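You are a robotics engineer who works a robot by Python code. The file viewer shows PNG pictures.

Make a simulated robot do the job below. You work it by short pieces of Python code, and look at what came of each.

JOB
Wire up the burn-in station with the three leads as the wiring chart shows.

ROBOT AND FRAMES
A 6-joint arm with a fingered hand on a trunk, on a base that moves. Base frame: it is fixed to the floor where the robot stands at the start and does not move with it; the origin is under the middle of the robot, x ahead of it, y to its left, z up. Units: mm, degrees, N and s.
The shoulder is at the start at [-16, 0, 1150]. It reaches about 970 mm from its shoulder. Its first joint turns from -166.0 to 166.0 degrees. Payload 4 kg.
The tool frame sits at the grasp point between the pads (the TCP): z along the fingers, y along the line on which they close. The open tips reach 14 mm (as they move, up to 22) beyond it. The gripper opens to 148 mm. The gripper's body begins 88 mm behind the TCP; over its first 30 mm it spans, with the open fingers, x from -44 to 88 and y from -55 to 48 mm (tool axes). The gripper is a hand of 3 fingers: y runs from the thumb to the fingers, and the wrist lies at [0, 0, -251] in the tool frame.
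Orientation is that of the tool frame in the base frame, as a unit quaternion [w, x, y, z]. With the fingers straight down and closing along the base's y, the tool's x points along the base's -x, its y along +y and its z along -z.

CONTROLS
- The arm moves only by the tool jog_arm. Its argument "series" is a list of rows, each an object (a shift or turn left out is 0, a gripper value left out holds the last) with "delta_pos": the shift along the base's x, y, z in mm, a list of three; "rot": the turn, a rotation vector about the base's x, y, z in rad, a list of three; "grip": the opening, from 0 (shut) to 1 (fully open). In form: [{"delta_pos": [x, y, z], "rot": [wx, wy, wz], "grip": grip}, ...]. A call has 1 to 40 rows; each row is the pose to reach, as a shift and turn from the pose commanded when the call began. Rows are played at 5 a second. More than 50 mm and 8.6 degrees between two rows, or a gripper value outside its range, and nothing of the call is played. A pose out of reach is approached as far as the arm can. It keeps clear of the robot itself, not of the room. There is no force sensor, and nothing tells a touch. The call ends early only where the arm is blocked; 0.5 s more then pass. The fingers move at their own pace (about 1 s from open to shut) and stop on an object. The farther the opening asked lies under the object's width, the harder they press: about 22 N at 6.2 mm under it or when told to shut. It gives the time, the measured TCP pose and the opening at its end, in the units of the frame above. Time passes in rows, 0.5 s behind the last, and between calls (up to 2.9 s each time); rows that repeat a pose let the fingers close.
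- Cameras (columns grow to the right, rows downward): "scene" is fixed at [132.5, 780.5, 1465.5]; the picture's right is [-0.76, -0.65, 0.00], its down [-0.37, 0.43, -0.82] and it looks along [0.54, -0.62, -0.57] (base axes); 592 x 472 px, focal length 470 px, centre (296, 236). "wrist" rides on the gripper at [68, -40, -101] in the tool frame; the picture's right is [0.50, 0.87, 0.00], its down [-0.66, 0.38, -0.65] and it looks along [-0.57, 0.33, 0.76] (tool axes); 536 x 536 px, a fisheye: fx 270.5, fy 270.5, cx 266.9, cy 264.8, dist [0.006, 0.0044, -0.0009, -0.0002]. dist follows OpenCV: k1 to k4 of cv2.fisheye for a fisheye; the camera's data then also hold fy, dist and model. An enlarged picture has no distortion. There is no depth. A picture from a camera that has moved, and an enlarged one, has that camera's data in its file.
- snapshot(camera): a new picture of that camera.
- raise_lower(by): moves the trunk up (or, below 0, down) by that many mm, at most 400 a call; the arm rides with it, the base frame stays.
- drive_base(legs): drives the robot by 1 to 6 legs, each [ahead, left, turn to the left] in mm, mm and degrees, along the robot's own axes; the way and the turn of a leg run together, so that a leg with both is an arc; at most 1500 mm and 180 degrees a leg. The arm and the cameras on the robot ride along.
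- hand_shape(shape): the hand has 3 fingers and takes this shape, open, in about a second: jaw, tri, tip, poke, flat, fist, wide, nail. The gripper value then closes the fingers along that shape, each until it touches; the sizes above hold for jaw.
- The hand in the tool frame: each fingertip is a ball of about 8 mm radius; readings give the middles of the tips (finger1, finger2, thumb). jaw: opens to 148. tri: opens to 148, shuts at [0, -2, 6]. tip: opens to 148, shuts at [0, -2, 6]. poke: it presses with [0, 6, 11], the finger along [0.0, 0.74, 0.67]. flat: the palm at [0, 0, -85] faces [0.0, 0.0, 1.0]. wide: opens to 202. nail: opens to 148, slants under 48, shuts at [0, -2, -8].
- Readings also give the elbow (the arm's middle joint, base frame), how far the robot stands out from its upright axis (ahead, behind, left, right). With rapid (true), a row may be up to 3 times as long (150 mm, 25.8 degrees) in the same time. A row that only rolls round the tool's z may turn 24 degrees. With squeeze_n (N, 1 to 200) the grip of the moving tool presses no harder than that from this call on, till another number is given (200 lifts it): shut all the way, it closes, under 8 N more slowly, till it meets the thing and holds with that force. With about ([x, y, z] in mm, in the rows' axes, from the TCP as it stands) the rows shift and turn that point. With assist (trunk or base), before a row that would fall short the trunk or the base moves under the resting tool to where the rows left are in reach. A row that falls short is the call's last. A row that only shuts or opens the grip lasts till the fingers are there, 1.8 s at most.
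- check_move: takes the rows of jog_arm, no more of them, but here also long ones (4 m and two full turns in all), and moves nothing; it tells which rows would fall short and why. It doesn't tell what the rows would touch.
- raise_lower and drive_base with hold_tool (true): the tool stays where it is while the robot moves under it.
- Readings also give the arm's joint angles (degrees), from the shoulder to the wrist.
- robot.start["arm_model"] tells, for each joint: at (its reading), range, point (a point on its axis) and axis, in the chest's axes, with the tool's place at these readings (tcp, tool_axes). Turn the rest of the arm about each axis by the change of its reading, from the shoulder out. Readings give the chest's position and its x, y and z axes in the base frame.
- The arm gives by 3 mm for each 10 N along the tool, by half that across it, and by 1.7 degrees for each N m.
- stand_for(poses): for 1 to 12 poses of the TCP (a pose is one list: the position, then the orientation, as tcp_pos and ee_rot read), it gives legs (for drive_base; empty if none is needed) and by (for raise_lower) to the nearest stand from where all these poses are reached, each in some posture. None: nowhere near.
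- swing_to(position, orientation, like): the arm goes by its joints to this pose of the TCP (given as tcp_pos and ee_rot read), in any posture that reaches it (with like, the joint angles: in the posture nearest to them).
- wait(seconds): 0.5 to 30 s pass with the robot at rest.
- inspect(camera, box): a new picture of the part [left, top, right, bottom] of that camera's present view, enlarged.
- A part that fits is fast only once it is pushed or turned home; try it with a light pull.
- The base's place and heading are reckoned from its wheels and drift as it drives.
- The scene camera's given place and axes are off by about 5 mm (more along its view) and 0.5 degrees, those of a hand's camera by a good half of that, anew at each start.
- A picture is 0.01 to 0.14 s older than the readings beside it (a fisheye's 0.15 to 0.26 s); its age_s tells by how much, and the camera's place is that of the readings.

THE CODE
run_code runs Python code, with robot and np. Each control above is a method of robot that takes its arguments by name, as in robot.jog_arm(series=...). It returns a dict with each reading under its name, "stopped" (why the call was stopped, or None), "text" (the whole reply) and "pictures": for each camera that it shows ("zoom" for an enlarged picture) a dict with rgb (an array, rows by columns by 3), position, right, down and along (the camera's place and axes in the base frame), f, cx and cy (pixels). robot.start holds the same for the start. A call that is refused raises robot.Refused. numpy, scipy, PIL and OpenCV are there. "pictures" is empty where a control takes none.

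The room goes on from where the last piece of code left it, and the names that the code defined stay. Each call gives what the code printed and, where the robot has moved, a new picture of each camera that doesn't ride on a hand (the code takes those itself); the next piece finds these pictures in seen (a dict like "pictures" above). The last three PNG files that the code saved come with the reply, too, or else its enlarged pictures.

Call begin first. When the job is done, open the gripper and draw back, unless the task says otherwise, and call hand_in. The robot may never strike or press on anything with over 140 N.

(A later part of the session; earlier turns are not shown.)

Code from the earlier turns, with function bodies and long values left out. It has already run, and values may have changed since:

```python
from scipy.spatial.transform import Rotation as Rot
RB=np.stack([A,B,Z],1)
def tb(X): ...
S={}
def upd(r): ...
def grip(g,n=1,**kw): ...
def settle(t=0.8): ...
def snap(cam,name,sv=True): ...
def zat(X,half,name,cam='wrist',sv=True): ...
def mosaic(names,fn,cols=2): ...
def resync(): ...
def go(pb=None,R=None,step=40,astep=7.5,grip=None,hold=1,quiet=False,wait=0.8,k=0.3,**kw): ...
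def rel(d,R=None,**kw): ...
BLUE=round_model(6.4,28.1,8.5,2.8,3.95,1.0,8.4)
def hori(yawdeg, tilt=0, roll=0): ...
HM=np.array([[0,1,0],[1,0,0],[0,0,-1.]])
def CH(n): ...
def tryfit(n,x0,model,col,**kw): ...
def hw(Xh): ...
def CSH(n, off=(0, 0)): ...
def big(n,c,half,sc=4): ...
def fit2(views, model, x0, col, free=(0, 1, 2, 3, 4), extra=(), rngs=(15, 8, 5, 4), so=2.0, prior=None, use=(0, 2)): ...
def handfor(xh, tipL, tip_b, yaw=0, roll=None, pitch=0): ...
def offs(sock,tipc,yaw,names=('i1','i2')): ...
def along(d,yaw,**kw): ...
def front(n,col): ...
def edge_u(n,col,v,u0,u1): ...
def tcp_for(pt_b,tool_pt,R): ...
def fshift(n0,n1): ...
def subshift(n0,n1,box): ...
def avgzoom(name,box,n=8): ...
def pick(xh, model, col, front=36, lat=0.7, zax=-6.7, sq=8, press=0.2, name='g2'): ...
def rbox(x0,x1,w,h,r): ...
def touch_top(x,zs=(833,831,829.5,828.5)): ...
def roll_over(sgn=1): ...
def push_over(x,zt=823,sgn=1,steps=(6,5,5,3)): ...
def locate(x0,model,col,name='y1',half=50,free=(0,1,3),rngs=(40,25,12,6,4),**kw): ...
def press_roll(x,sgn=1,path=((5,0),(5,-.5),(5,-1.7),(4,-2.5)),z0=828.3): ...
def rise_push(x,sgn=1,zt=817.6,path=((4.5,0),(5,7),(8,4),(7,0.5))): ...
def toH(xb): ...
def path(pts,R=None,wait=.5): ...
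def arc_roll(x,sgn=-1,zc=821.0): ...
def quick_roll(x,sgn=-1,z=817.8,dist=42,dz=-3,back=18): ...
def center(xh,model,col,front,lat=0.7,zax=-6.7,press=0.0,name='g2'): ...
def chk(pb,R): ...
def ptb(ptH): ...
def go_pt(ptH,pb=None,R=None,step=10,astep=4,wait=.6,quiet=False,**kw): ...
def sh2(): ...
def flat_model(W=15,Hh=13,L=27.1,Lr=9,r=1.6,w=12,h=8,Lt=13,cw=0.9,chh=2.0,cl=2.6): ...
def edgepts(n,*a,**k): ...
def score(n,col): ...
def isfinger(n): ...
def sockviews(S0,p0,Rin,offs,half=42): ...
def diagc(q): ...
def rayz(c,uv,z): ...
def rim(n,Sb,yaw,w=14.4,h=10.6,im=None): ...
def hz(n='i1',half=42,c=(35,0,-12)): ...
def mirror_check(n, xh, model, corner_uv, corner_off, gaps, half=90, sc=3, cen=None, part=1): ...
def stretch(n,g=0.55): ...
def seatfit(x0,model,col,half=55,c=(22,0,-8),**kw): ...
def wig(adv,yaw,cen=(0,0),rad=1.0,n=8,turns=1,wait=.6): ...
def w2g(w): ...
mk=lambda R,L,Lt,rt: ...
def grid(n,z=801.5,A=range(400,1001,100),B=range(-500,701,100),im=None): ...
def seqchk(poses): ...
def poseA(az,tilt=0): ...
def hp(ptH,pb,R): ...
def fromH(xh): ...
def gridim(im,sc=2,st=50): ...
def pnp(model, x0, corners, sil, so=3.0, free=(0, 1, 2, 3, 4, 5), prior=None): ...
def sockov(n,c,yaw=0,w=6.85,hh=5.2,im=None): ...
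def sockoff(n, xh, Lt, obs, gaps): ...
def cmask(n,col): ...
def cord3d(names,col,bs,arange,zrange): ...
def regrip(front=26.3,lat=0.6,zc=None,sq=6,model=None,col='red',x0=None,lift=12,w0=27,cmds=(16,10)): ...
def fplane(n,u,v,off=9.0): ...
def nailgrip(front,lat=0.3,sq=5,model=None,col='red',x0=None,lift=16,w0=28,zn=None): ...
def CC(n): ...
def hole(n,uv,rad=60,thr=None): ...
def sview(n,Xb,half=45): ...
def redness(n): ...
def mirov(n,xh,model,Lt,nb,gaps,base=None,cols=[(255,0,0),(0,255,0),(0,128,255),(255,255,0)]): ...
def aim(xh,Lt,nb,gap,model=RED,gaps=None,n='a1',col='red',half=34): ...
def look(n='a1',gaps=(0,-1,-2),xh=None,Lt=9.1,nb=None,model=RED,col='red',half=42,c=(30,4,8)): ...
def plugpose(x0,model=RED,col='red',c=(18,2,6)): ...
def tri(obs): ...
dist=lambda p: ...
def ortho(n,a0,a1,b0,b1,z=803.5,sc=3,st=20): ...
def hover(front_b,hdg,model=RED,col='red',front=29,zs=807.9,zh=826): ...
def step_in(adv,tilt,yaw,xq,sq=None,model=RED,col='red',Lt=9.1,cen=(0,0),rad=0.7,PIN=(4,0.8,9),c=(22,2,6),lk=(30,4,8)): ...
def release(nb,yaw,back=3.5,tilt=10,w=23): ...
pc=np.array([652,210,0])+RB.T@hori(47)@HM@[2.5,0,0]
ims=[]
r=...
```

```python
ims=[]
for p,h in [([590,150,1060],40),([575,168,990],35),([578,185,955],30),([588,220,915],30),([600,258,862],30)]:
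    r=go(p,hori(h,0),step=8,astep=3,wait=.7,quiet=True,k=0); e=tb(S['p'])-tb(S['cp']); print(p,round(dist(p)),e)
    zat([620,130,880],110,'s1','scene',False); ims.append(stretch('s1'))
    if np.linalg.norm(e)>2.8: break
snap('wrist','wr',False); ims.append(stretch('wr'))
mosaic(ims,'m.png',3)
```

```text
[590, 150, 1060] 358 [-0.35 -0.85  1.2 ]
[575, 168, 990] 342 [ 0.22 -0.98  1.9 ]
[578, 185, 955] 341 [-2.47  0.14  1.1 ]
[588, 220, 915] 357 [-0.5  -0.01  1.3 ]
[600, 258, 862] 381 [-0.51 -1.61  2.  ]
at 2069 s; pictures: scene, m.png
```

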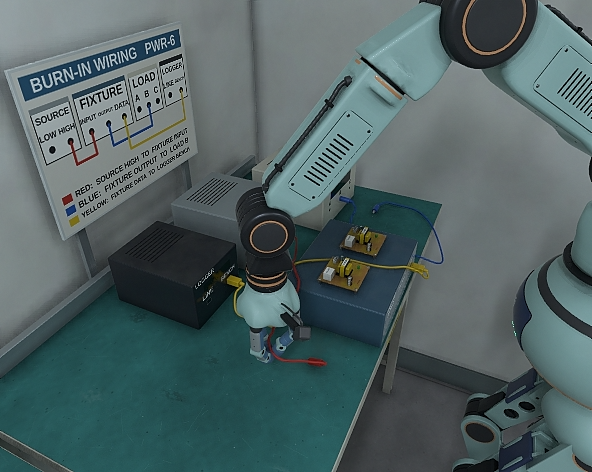

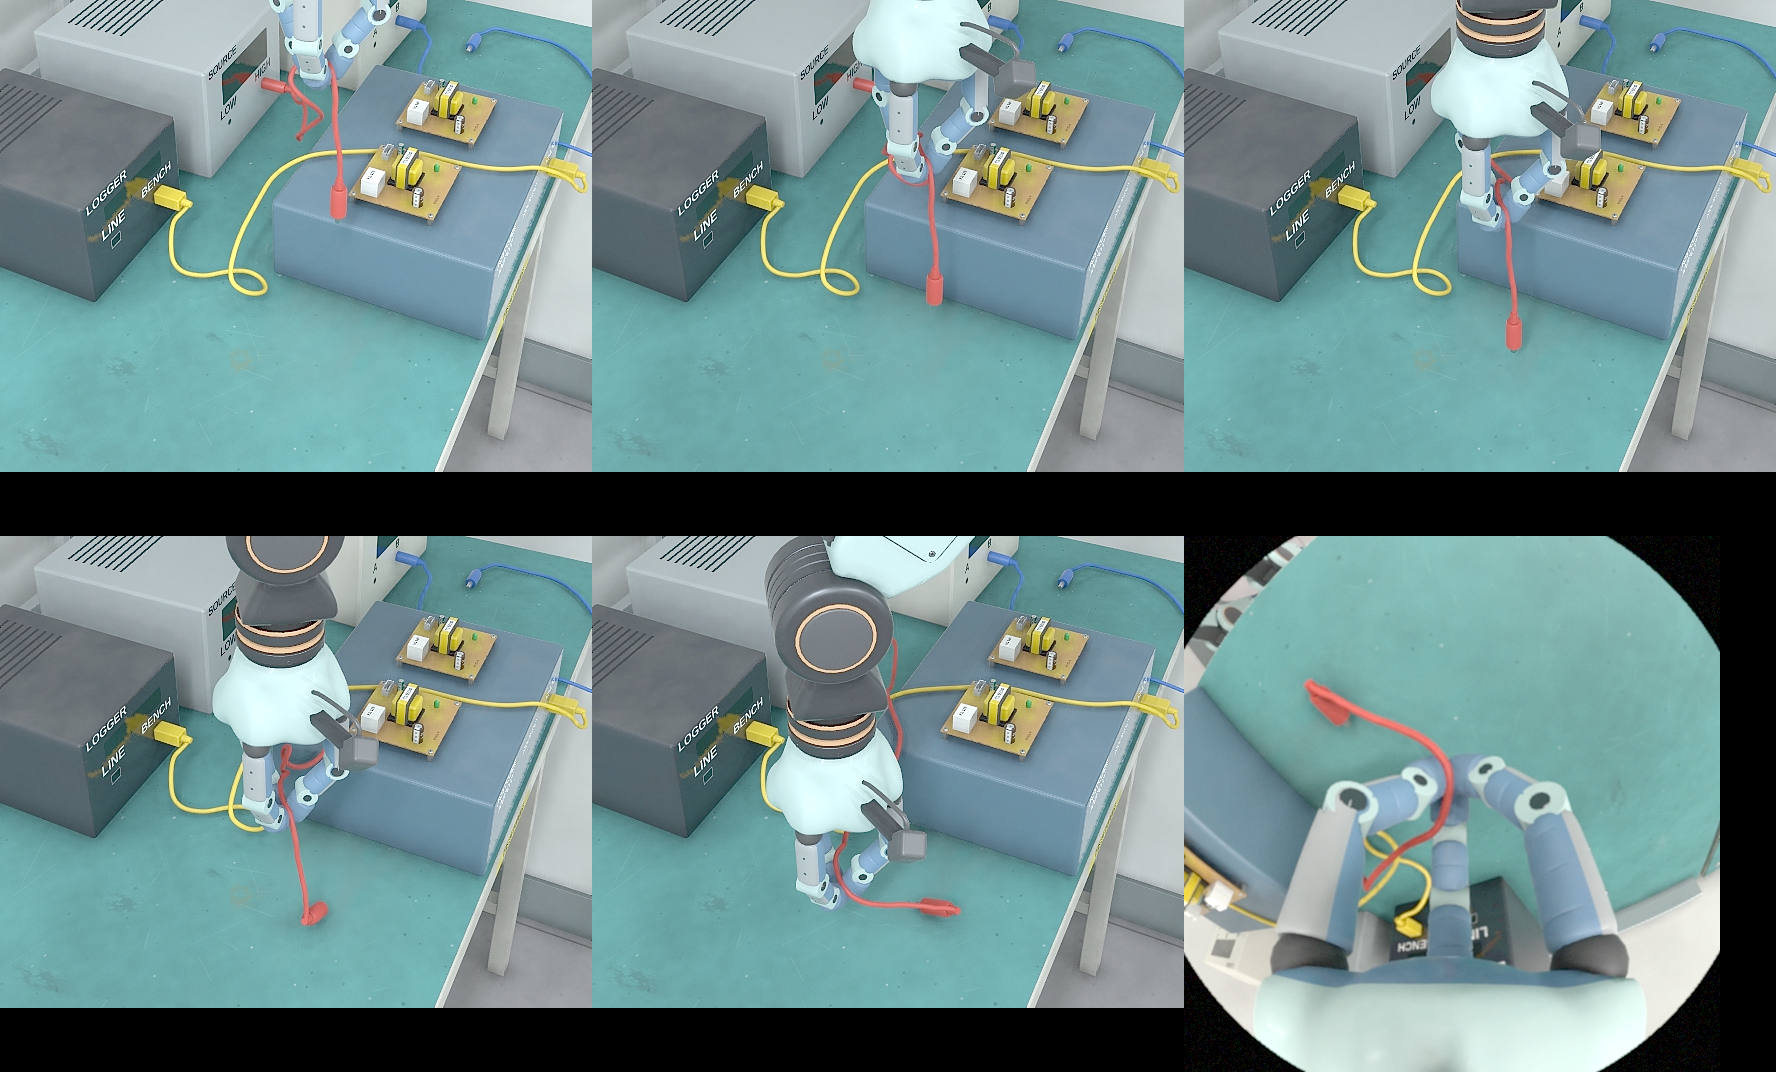

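```python
r=go([578,262,828],hori(20,0),step=6,astep=3,wait=.6,quiet=True,k=0); print(tb(S['p'])-tb(S['cp']))
grip(28/148,2); settle(.8)
r=rel([0,0,35],step=7,wait=.5,quiet=True); zat(ptb([0,0,-10]),50,'s0','scene',False)
r=rel([0,0,80],step=20,wait=0,quiet=True)
go([600,110,1020],hori(0,0),step=25,wait=1.0,quiet=True,k=0)
zat([580,200,805],140,'w1','wrist',False); zat([620,100,860],100,'s1','scene',False)
mosaic([ortho('w1',450,720,100,340,sc=3),gridim(stretch('s1'),1.4)],'m.png',2)
```

```text
[-0.64 -0.1   0.8 ]
at 2079 s; pictures: scene, m.png
```

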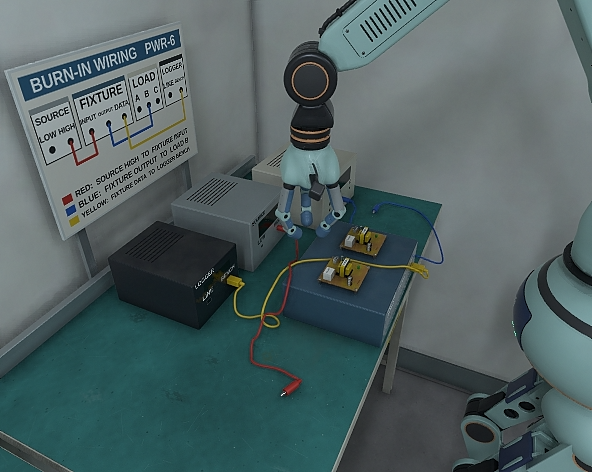

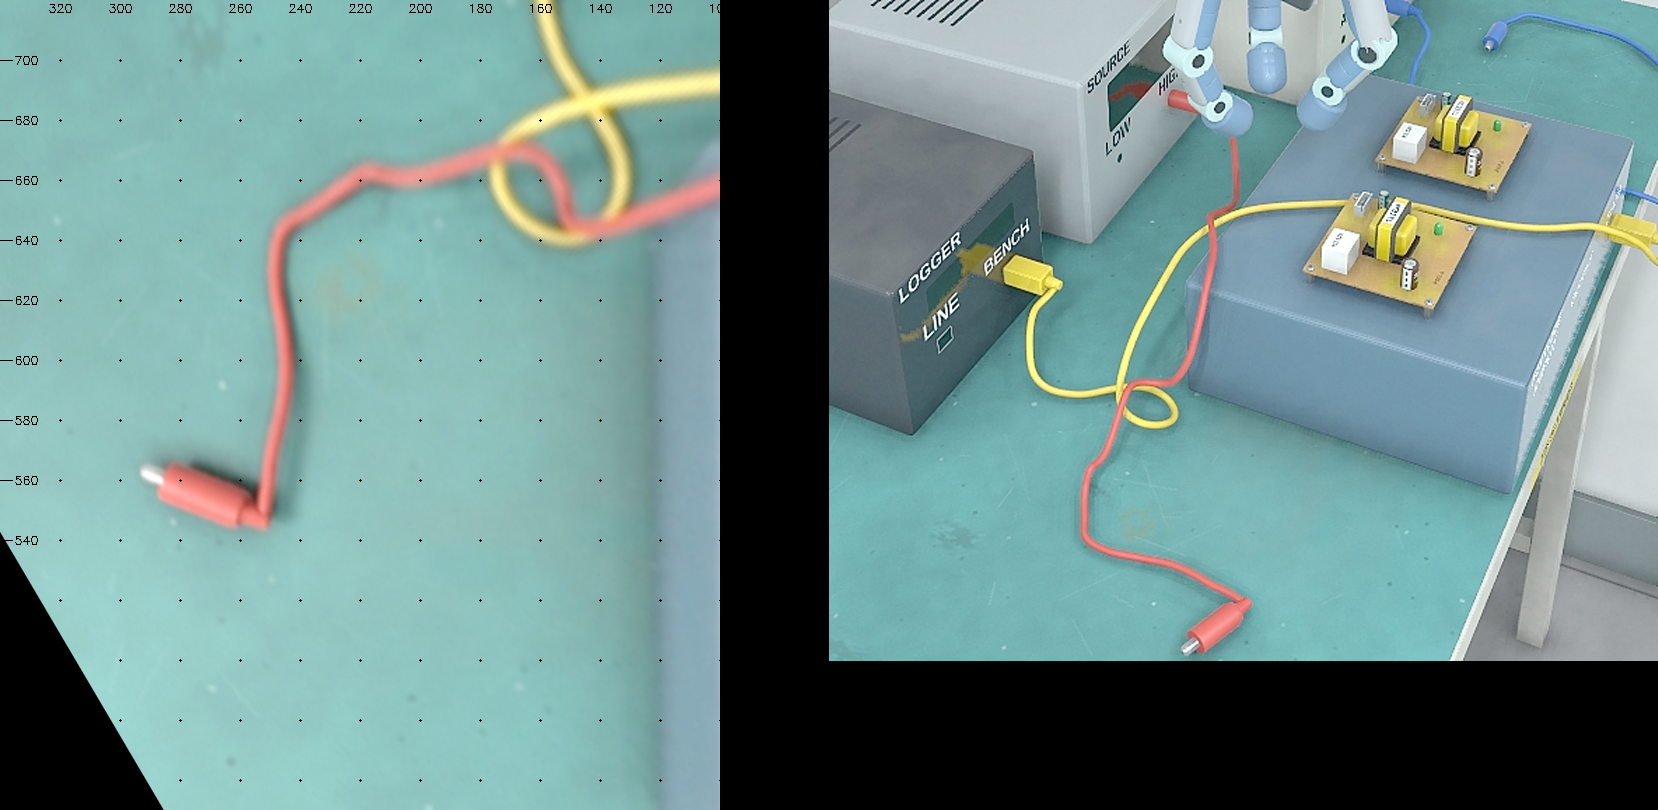

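```python
go([520,20,1010],hori(0,0),step=30,wait=0,quiet=True,k=0)
r=upd(robot.drive_base(legs=[[-120,0,0]])); print(r['text'][-330:]); resync()
grip(0,2,squeeze_n=200)
print(tb(S['p']))
r=go([385,12,960],hori(0,3),step=20,wait=.8,k=0)
r=go([385,12,880],hori(0,3),step=15,wait=.8,k=0)
snap('wrist','w1',False); zat([440,0,860],70,'s1','scene',False)
mosaic([gridim(stretch('w1'),1.5),gridim(stretch('s1'),1.5)],'m.png',2)
```

```text
les: [-9.7, 10.1, 0.0, 123.8, -1.2, 40.2, 10.8]
elbow: [153.4, 13.9, 1501.7]
trunk travel left (down, up): [-298.0, 19.0]
robot x, y, heading: [37.6, -37.1, 16.5]
stands out: [423.0, 260.0, 344.0, 260.0]
chest position: [-3.8, -51.2, 1153.6]
chest axes: [[0.9542, 0.2815, -0.1013], [-0.283, 0.9591, 0.0], [0.0972, 0.0287, 0.9949]]
[ 398.75   20.69 1010.4 ]
t 2086.1 tcp [385.65  12.38 960.1 ] err [0.65 0.38 0.1 ] rot err [-0.08  0.07 -0.06] y [ 1.   -0.    0.05] z [ 0.05 -0.   -1.  ] w 0.1 stop None J [-9.2, 13.6, 0.0, 130.8, -3.1, 27.0, 12.3]
t 2088.5 tcp [384.77  10.76 879.5 ] err [-0.23 -1.24 -0.5 ] rot err [-0.08  0.07 -0.06] y [ 1.   -0.    0.05] z [ 0.05 -0.   -1.  ] w 0.1 stop None J [-8.9, 25.8, 0.0, 131.6, -5.7, 14.0, 14.8]
at 2089 s; pictures: scene, m.png
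```

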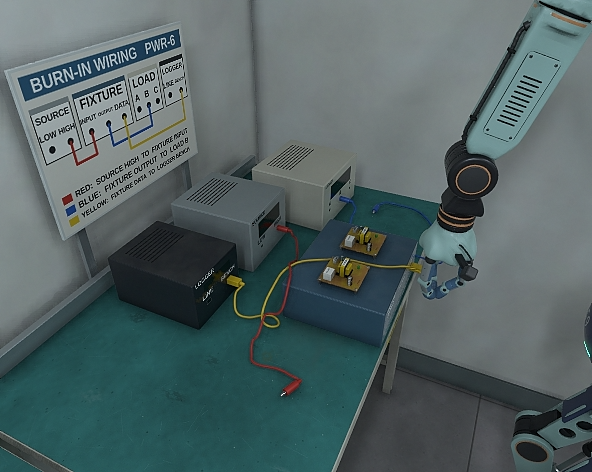

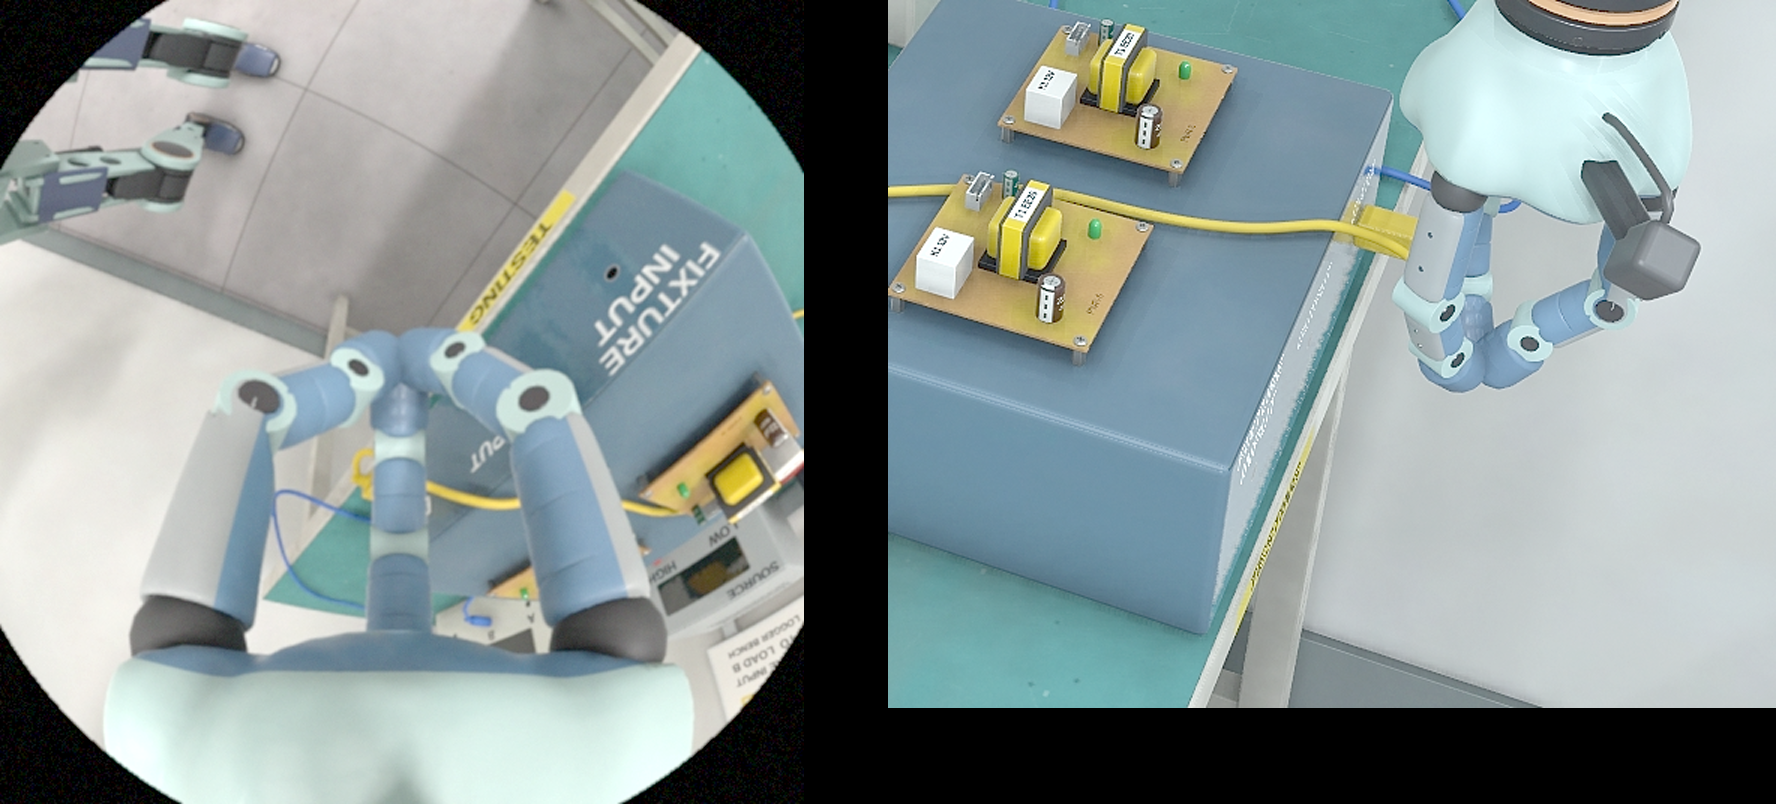

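```python
r=upd(robot.raise_lower(by=-100,hold_tool=True)); print(r['text'][-480:]); resync()
```

```text
, 116.7, 880.2]
ee_rot: [0.016, 0.602, 0.798, 0.02]
width: 0.1
shape: tip
fingertips: [[4.8, 3.1, 5.7], [-5.8, 4.3, 7.0], [-0.6, -4.8, 5.6]]
joint angles: [-8.9, 8.1, 0.0, 126.1, -3.8, 32.7, 12.4]
elbow: [149.3, 7.7, 1389.9]
trunk travel left (down, up): [-198.0, 119.0]
robot x, y, heading: [37.2, -37.2, 16.5]
stands out: [401.0, 309.0, 344.0, 260.0]
chest position: [-23.0, -57.1, 1051.4]
chest axes: [[0.9435, 0.2784, -0.1797], [-0.283, 0.9591, 0.0], [0.1724, 0.0508, 0.9837]]
at 2091 s; pictures: scene
```

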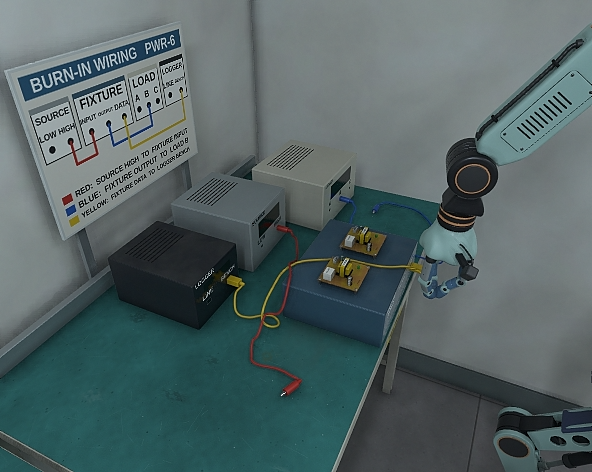

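```python
r=go([388,16,825],hori(-0.3,3),step=10,wait=.5,k=0)
for a in [404,410,414,418,422,426,430]:
    r=go([a,16,825],step=2,wait=.5,quiet=True,k=0); e=tb(S['p'])-tb(S['cp']); print(a,tb(S['p']).round(1),e.round(1),np.degrees(Rot.from_matrix(RB.T@S['R']@S['cR'].T@RB).as_rotvec()).round(1),r['fingertips'])
    if e[0]<-14.5: break
zat([440,0,860],60,'s1','scene',False); snap('wrist','w1',False)
mosaic([gridim(stretch('w1'),1.3),gridim(stretch('s1'),1.3)],'m.png',2)
```

```text
t 2092.9 tcp [388.07  17.2  825.3 ] err [0.07 1.2  0.3 ] rot err [-0.08  0.07  0.24] y [ 1.   -0.    0.05] z [ 0.05 -0.   -1.  ] w 0.1 stop None J [-9.3, 16.0, 0.0, 126.8, -5.2, 24.3, 14.3]
404 [405.1  15.6 824.3] [ 1.1 -0.4 -0.7] [0.  0.1 0.1] [[4.8, 3.1, 5.7], [-5.8, 4.3, 7.0], [-0.6, -4.8, 5.6]]
410 [410.2  16.1 824.1] [ 0.2  0.1 -0.9] [0.  0.1 0.1] [[4.8, 3.1, 5.7], [-5.8, 4.3, 7.0], [-0.6, -4.8, 5.6]]
414 [413.4  17.1 824.3] [-0.6  1.1 -0.7] [0.  0.1 0.1] [[4.8, 3.1, 5.7], [-5.8, 4.3, 7.0], [-0.6, -4.8, 5.6]]
418 [418.4  15.6 824.9] [ 0.4 -0.4 -0.1] [0.  0.1 0.1] [[4.8, 3.1, 5.7], [-5.8, 4.3, 7.0], [-0.6, -4.8, 5.6]]
422 [420.7  15.9 825.5] [-1.3 -0.1  0.5] [-0.1 -0.1  0.4] [[5.7, 3.4, 6.0], [-4.3, 3.2, 6.9], [-0.6, -4.8, 5.6]]
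426 [421.4  16.2 824.3] [-4.6  0.2 -0.7] [ 0.2 -0.7  0.4] [[5.9, 2.2, 6.3], [-5.3, 2.8, 5.9], [0.7, -5.8, 5.9]]
430 [422.8  15.7 823.5] [-7.2 -0.3 -1.5] [ 0.2 -1.   0.5] [[6.1, 0.4, 6.0], [-5.0, 2.1, 6.9], [0.0, -6.8, 6.0]]
at 2103 s; pictures: scene, m.png
```

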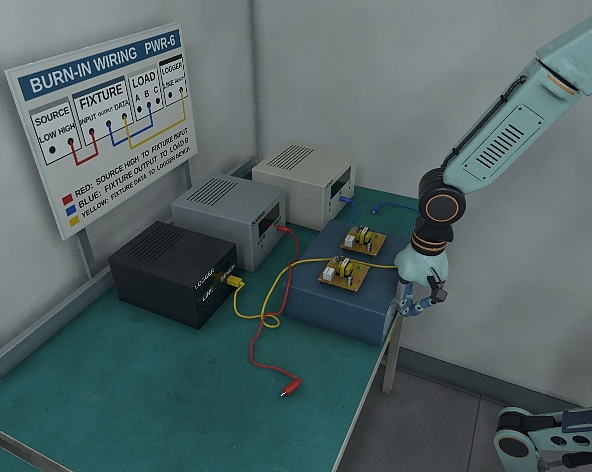

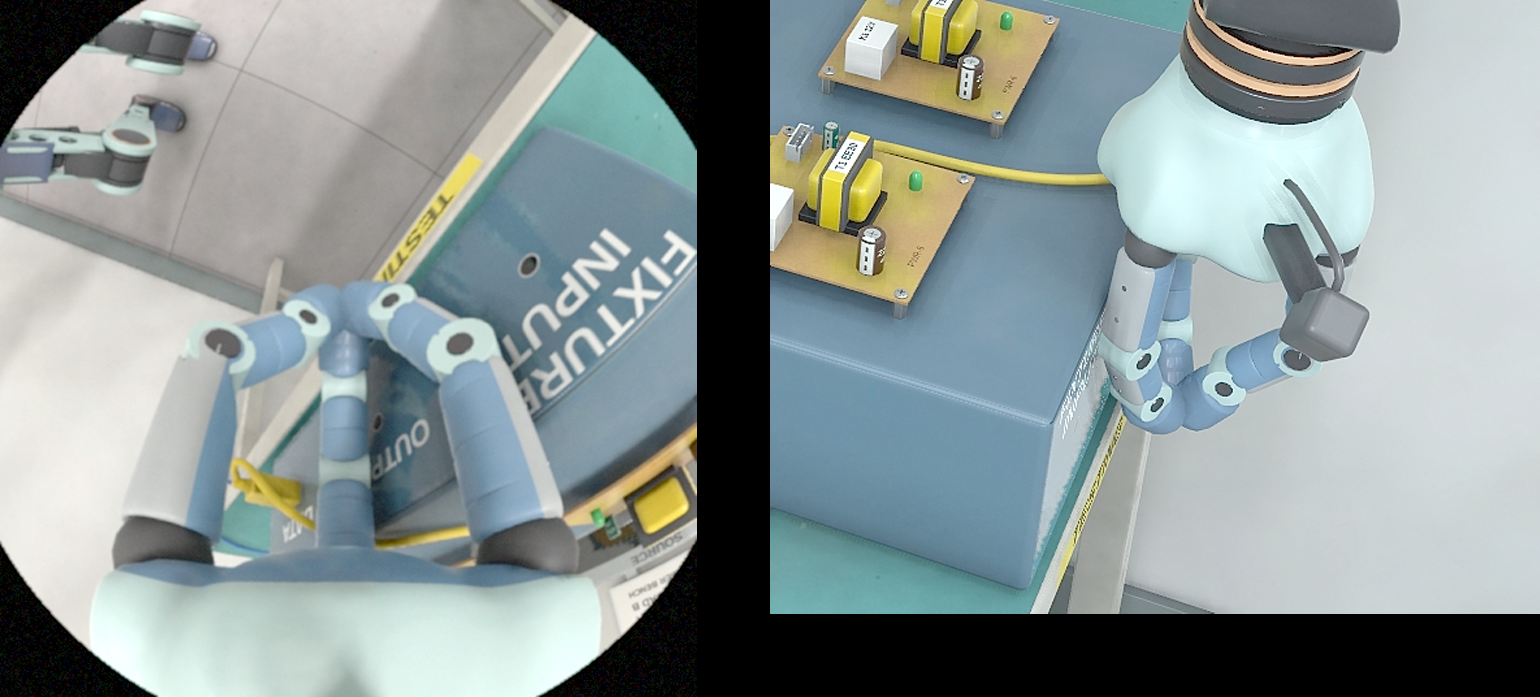

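```python
for a in [433,436,439,443,448,454,460]:
    r=go([a,16,825],step=1.5,wait=.5,quiet=True,k=0); e=tb(S['p'])-tb(S['cp']); print(a,tb(S['p']).round(1),e.round(1),np.degrees(Rot.from_matrix(RB.T@S['R']@S['cR'].T@RB).as_rotvec()).round(1),r['fingertips'],r['stopped'])
    if e[0]<-14.5 or r['stopped']: break
zat([580,20,860],120,'s1','scene',False); snap('wrist','w1',False)
mosaic([gridim(stretch('w1'),1.3),gridim(stretch('s1'),1.3)],'m.png',2)
```

```text
433 [423.7  15.1 823.4] [-9.3 -0.9 -1.6] [-0.1 -1.2  0.5] [[6.4, -0.2, 5.7], [-4.5, 1.0, 6.5], [0.7, -7.5, 7.5]] None
436 [423.7  14.5 823.8] [-12.3  -1.5  -1.2] [ 0.  -1.6  0.3] [[6.4, -0.2, 5.7], [-4.5, 1.0, 6.5], [-0.2, -8.7, 6.6]] None
439 [426.8  15.5 824.9] [-12.2  -0.5  -0.1] [ 0.  -1.4  0.4] [[6.0, -0.7, 6.2], [-5.1, 0.4, 6.2], [-0.2, -8.7, 6.6]] None
443 [431.5  16.5 823.3] [-11.5   0.5  -1.7] [-0.2 -1.5  0.2] [[6.0, -0.7, 6.2], [-5.1, 0.4, 6.2], [-0.2, -8.7, 6.6]] None
448 [436.9  16.8 825. ] [-11.1   0.8   0. ] [-0.1 -1.5 -0.1] [[6.0, -0.7, 6.2], [-5.1, 0.4, 6.2], [-0.2, -8.7, 6.6]] None
454 [442.4  16.1 824.7] [-11.6   0.1  -0.3] [-0.3 -1.5 -0.1] [[6.0, -0.7, 6.2], [-5.1, 0.4, 6.2], [-0.2, -8.8, 7.1]] None
460 [447.5  16.6 823.4] [-12.5   0.6  -1.6] [-0.2 -1.6 -0.2] [[6.0, -0.7, 6.2], [-5.0, -0.9, 6.4], [-0.2, -8.8, 7.1]] None
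at 2114 s; pictures: scene, m.png
```

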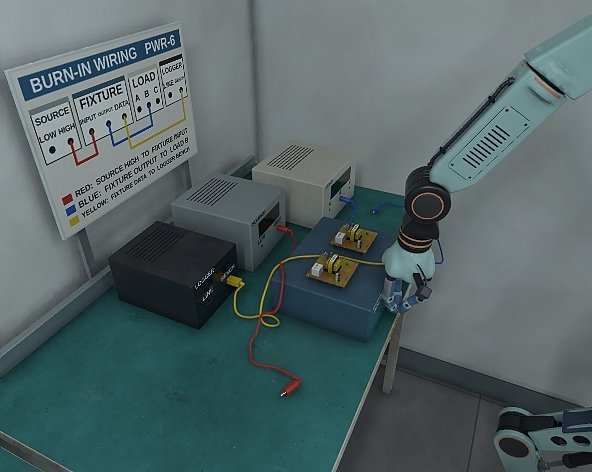

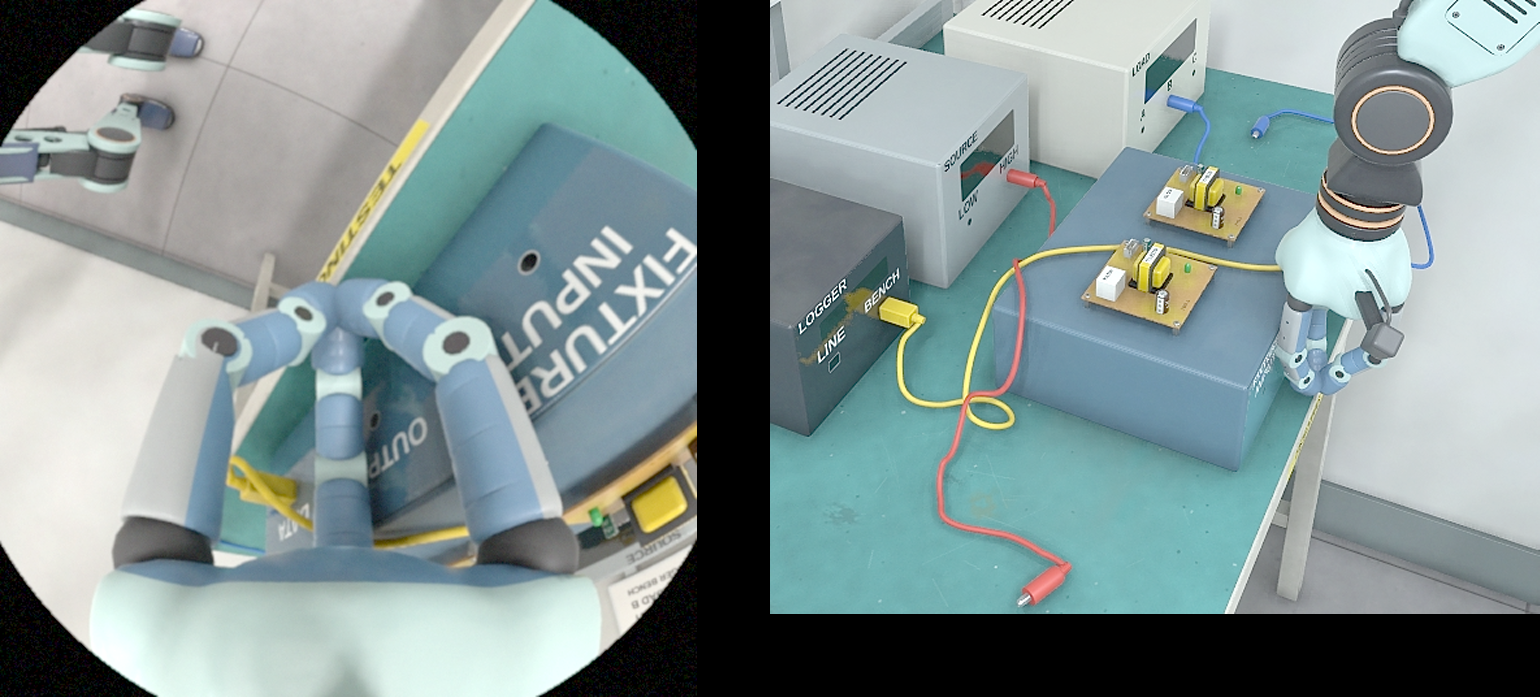

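```python
for a in [470,480,488,496]:
    r=go([a,16,825],step=1.5,wait=.5,quiet=True,k=0); e=tb(S['p'])-tb(S['cp']); print(a,tb(S['p']).round(1),e.round(1),r['stopped'])
    if e[0]<-14.5 or r['stopped']: break
r=go([465,16,826],step=3,wait=.5,quiet=True,k=0); print(tb(S['p'])-tb(S['cp']))
r=go([450,16,930],step=15,wait=.8,quiet=True,k=0)
zat([620,0,860],120,'s1','scene',False); zat([735,-60,850],30,'s2','scene',False); snap('wrist','w1',False)
mosaic([gridim(stretch('w1'),1.3),gridim(stretch('s1'),1.3),gridim(stretch('s2'),1.3)],'m.png',2)
```

```text
470 [458.3  16.2 824.2] [-11.7   0.2  -0.8] None
480 [468.9  16.6 823.4] [-11.1   0.6  -1.6] None
488 [476.4  15.9 824. ] [-11.6  -0.1  -1. ] None
496 [486.3  16.8 823.3] [-9.7  0.8 -1.7] None
[ 1.6  -1.03 -0.5 ]
at 2132 s; pictures: scene, m.png
```

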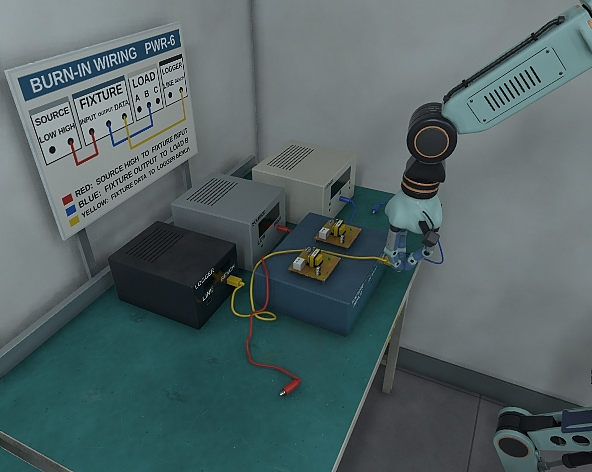

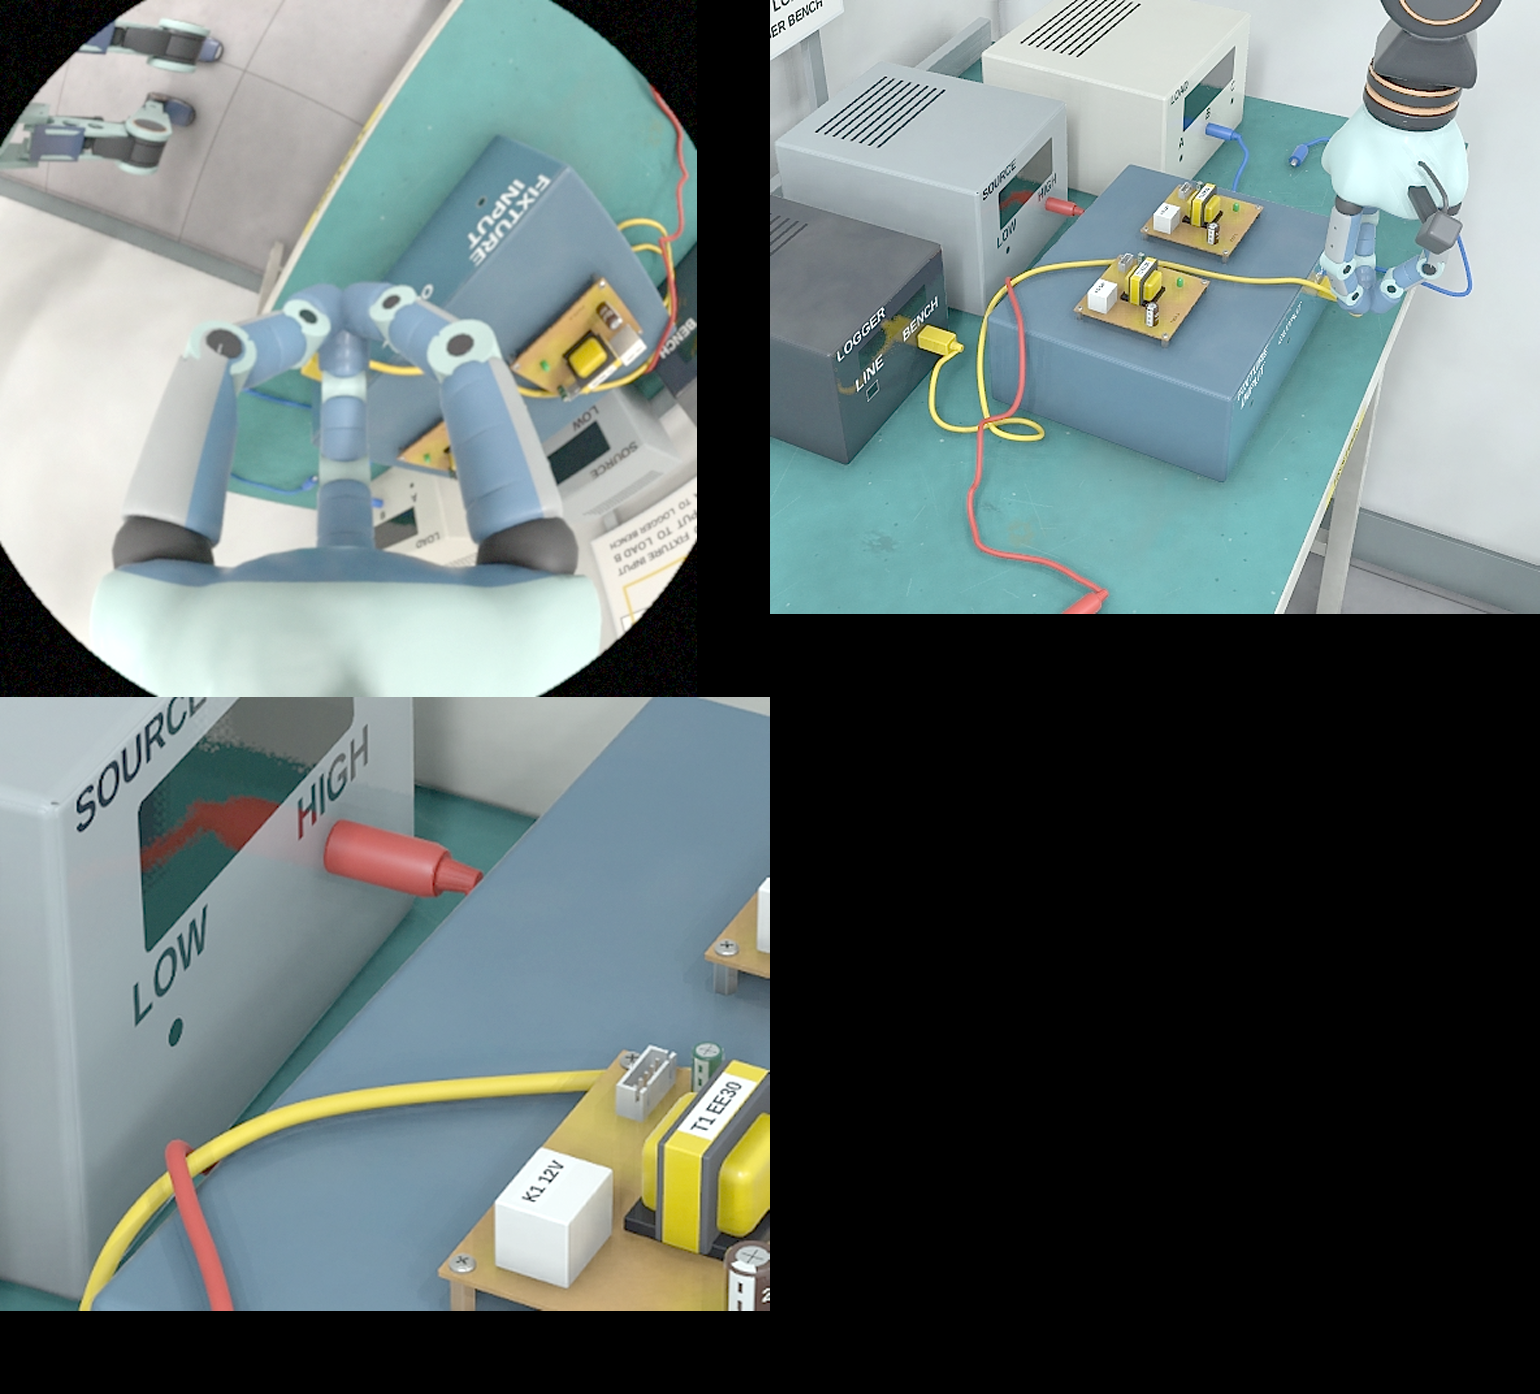

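```python
go([420,-200,1020],hori(0,0),step=30,wait=.8,quiet=True,k=0)
p0=robot.start['pictures']['scene']; p1=snap('scene','sc',False)
A0=np.asarray(p0['rgb'])[130:400,90:470]; A1=np.asarray(p1['rgb'])[130:400,90:470]
def gam(im): im=im.astype(float); return np.clip(255*(im/200)**.6,0,255).astype(np.uint8)
mosaic([gridim(gam(A0),2.2),gridim(gam(A1),2.2),gridim(gam((A0*0.5+A1*0.5)),2.2)],'m.png',2)
```

```text
at 2137 s; pictures: scene, m.png
```

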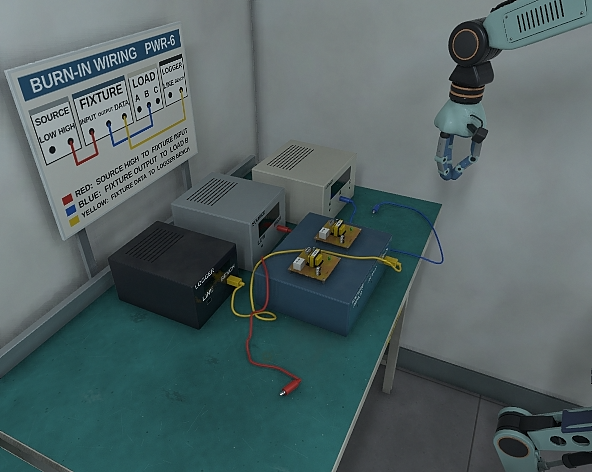

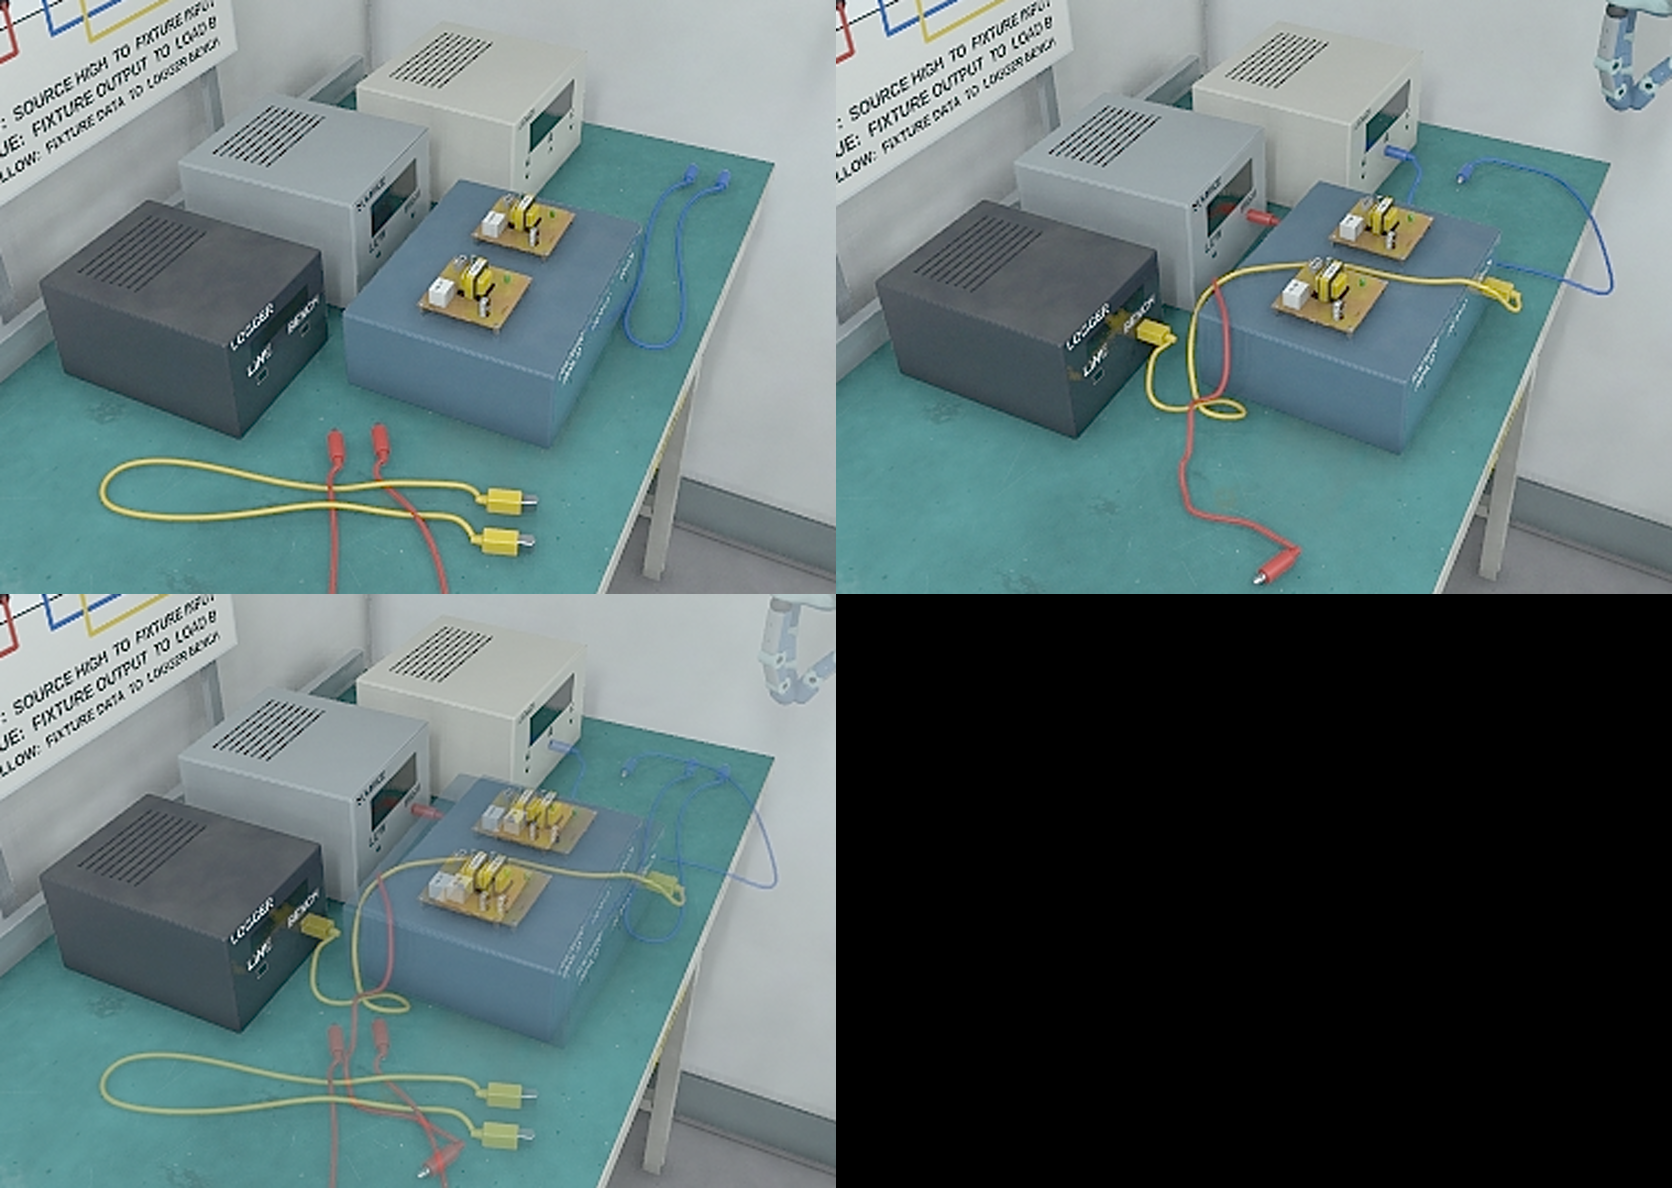

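```python
upd(robot.hand_shape(shape='nail')); grip(28/148,2,squeeze_n=5)
go([560,-380,990],hori(0,0),step=30,wait=1.0,k=0)
zat([540,-280,805],150,'w1','wrist',False); snap('wrist','wr',False)
mosaic([ortho('w1',380,720,-440,-110,sc=2.6),gridim(stretch('wr'),1.4)],'m.png',2)
```

```text
t 2146.0 tcp [ 560.15 -380.02  989.4 ] err [ 0.15 -0.02 -0.6 ] rot err [ 0.14 -0.18 -0.15] y [ 1. -0.  0.] z [ 0.  0. -1.] w 28.0 stop None J [32.8, 41.3, 0.0, 49.1, 5.8, 80.9, -32.7]
at 2146 s; pictures: scene, m.png
```

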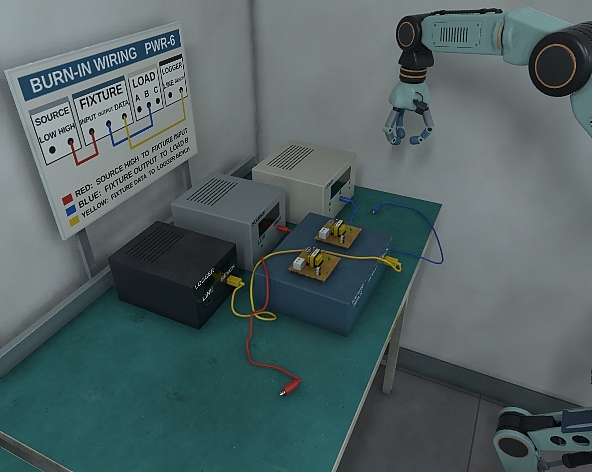

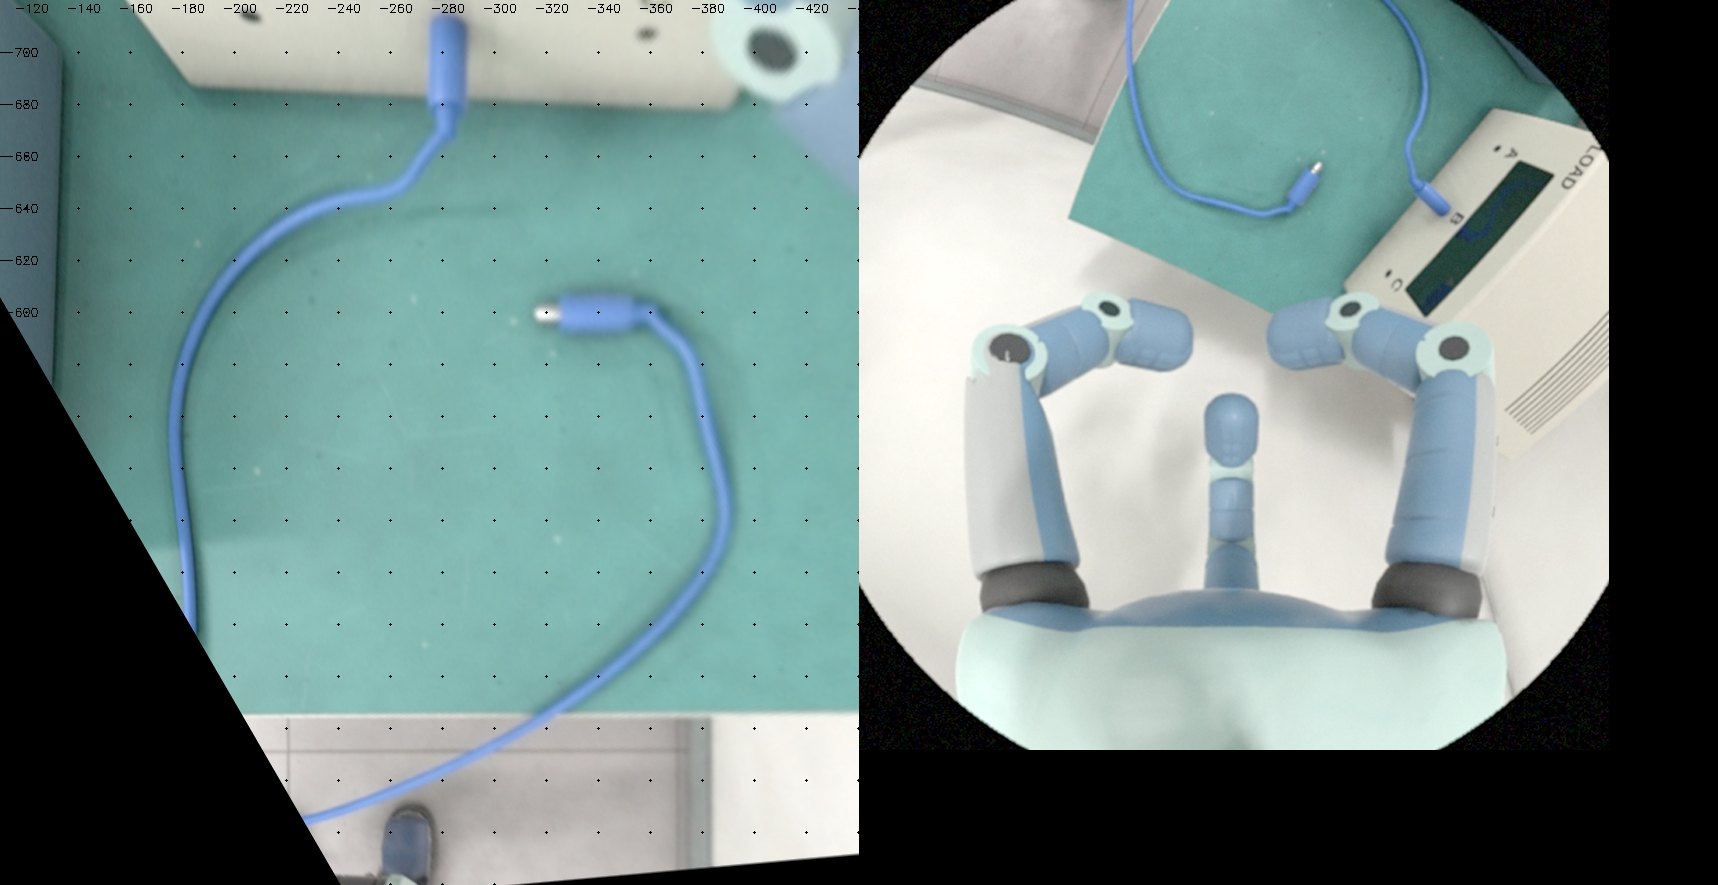

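```python
print([ (np.round(m[:,0].min(),1),np.round(m[:,0].max(),1),np.round(np.hypot(m[:,1],m[:,2]).max(),2)) for m in BLUE])
go([600,-341,900],hori(0,0),step=25,wait=0,quiet=True,k=0)
go([600,-341,828],step=15,wait=.8,k=0)
hz('w1',70,(0,0,-20))
x,m,ims=tryfit('w1',toH(np.r_[600,-325,808,np.radians(90),0,0]),BLUE,'blue',free=(0,1,2,3),rngs=(40,20,10,5,4)); xb=fromH(x); print(xb[:3],np.degrees(xb[3]))
mosaic(ims+[stretch('w1')],'m.png',2)
```

```text
[(np.float64(-28.1), np.float64(0.0), np.float64(6.4)), (np.float64(0.0), np.float64(8.5), np.float64(2.8)), (np.float64(-36.5), np.float64(-28.1), np.float64(3.8))]
t 2149.8 tcp [ 600.87 -341.03  827.5 ] err [ 0.87 -0.03 -0.5 ] rot err [ 0.14 -0.18 -0.15] y [ 1. -0.  0.] z [ 0.  0. -1.] w 28.0 stop None J [26.7, 52.4, 0.0, 53.6, 5.3, 64.8, -28.0]
fit pos [ -2.68  17.29 -20.28] ypr [90.44  0.    0.  ] m [] n [95] mad 0.28 sd [0.1  0.16 0.3  0.16]
[ 597.32 -323.71  807.72] 90.43798646526749
at 2150 s; pictures: scene, m.png
```

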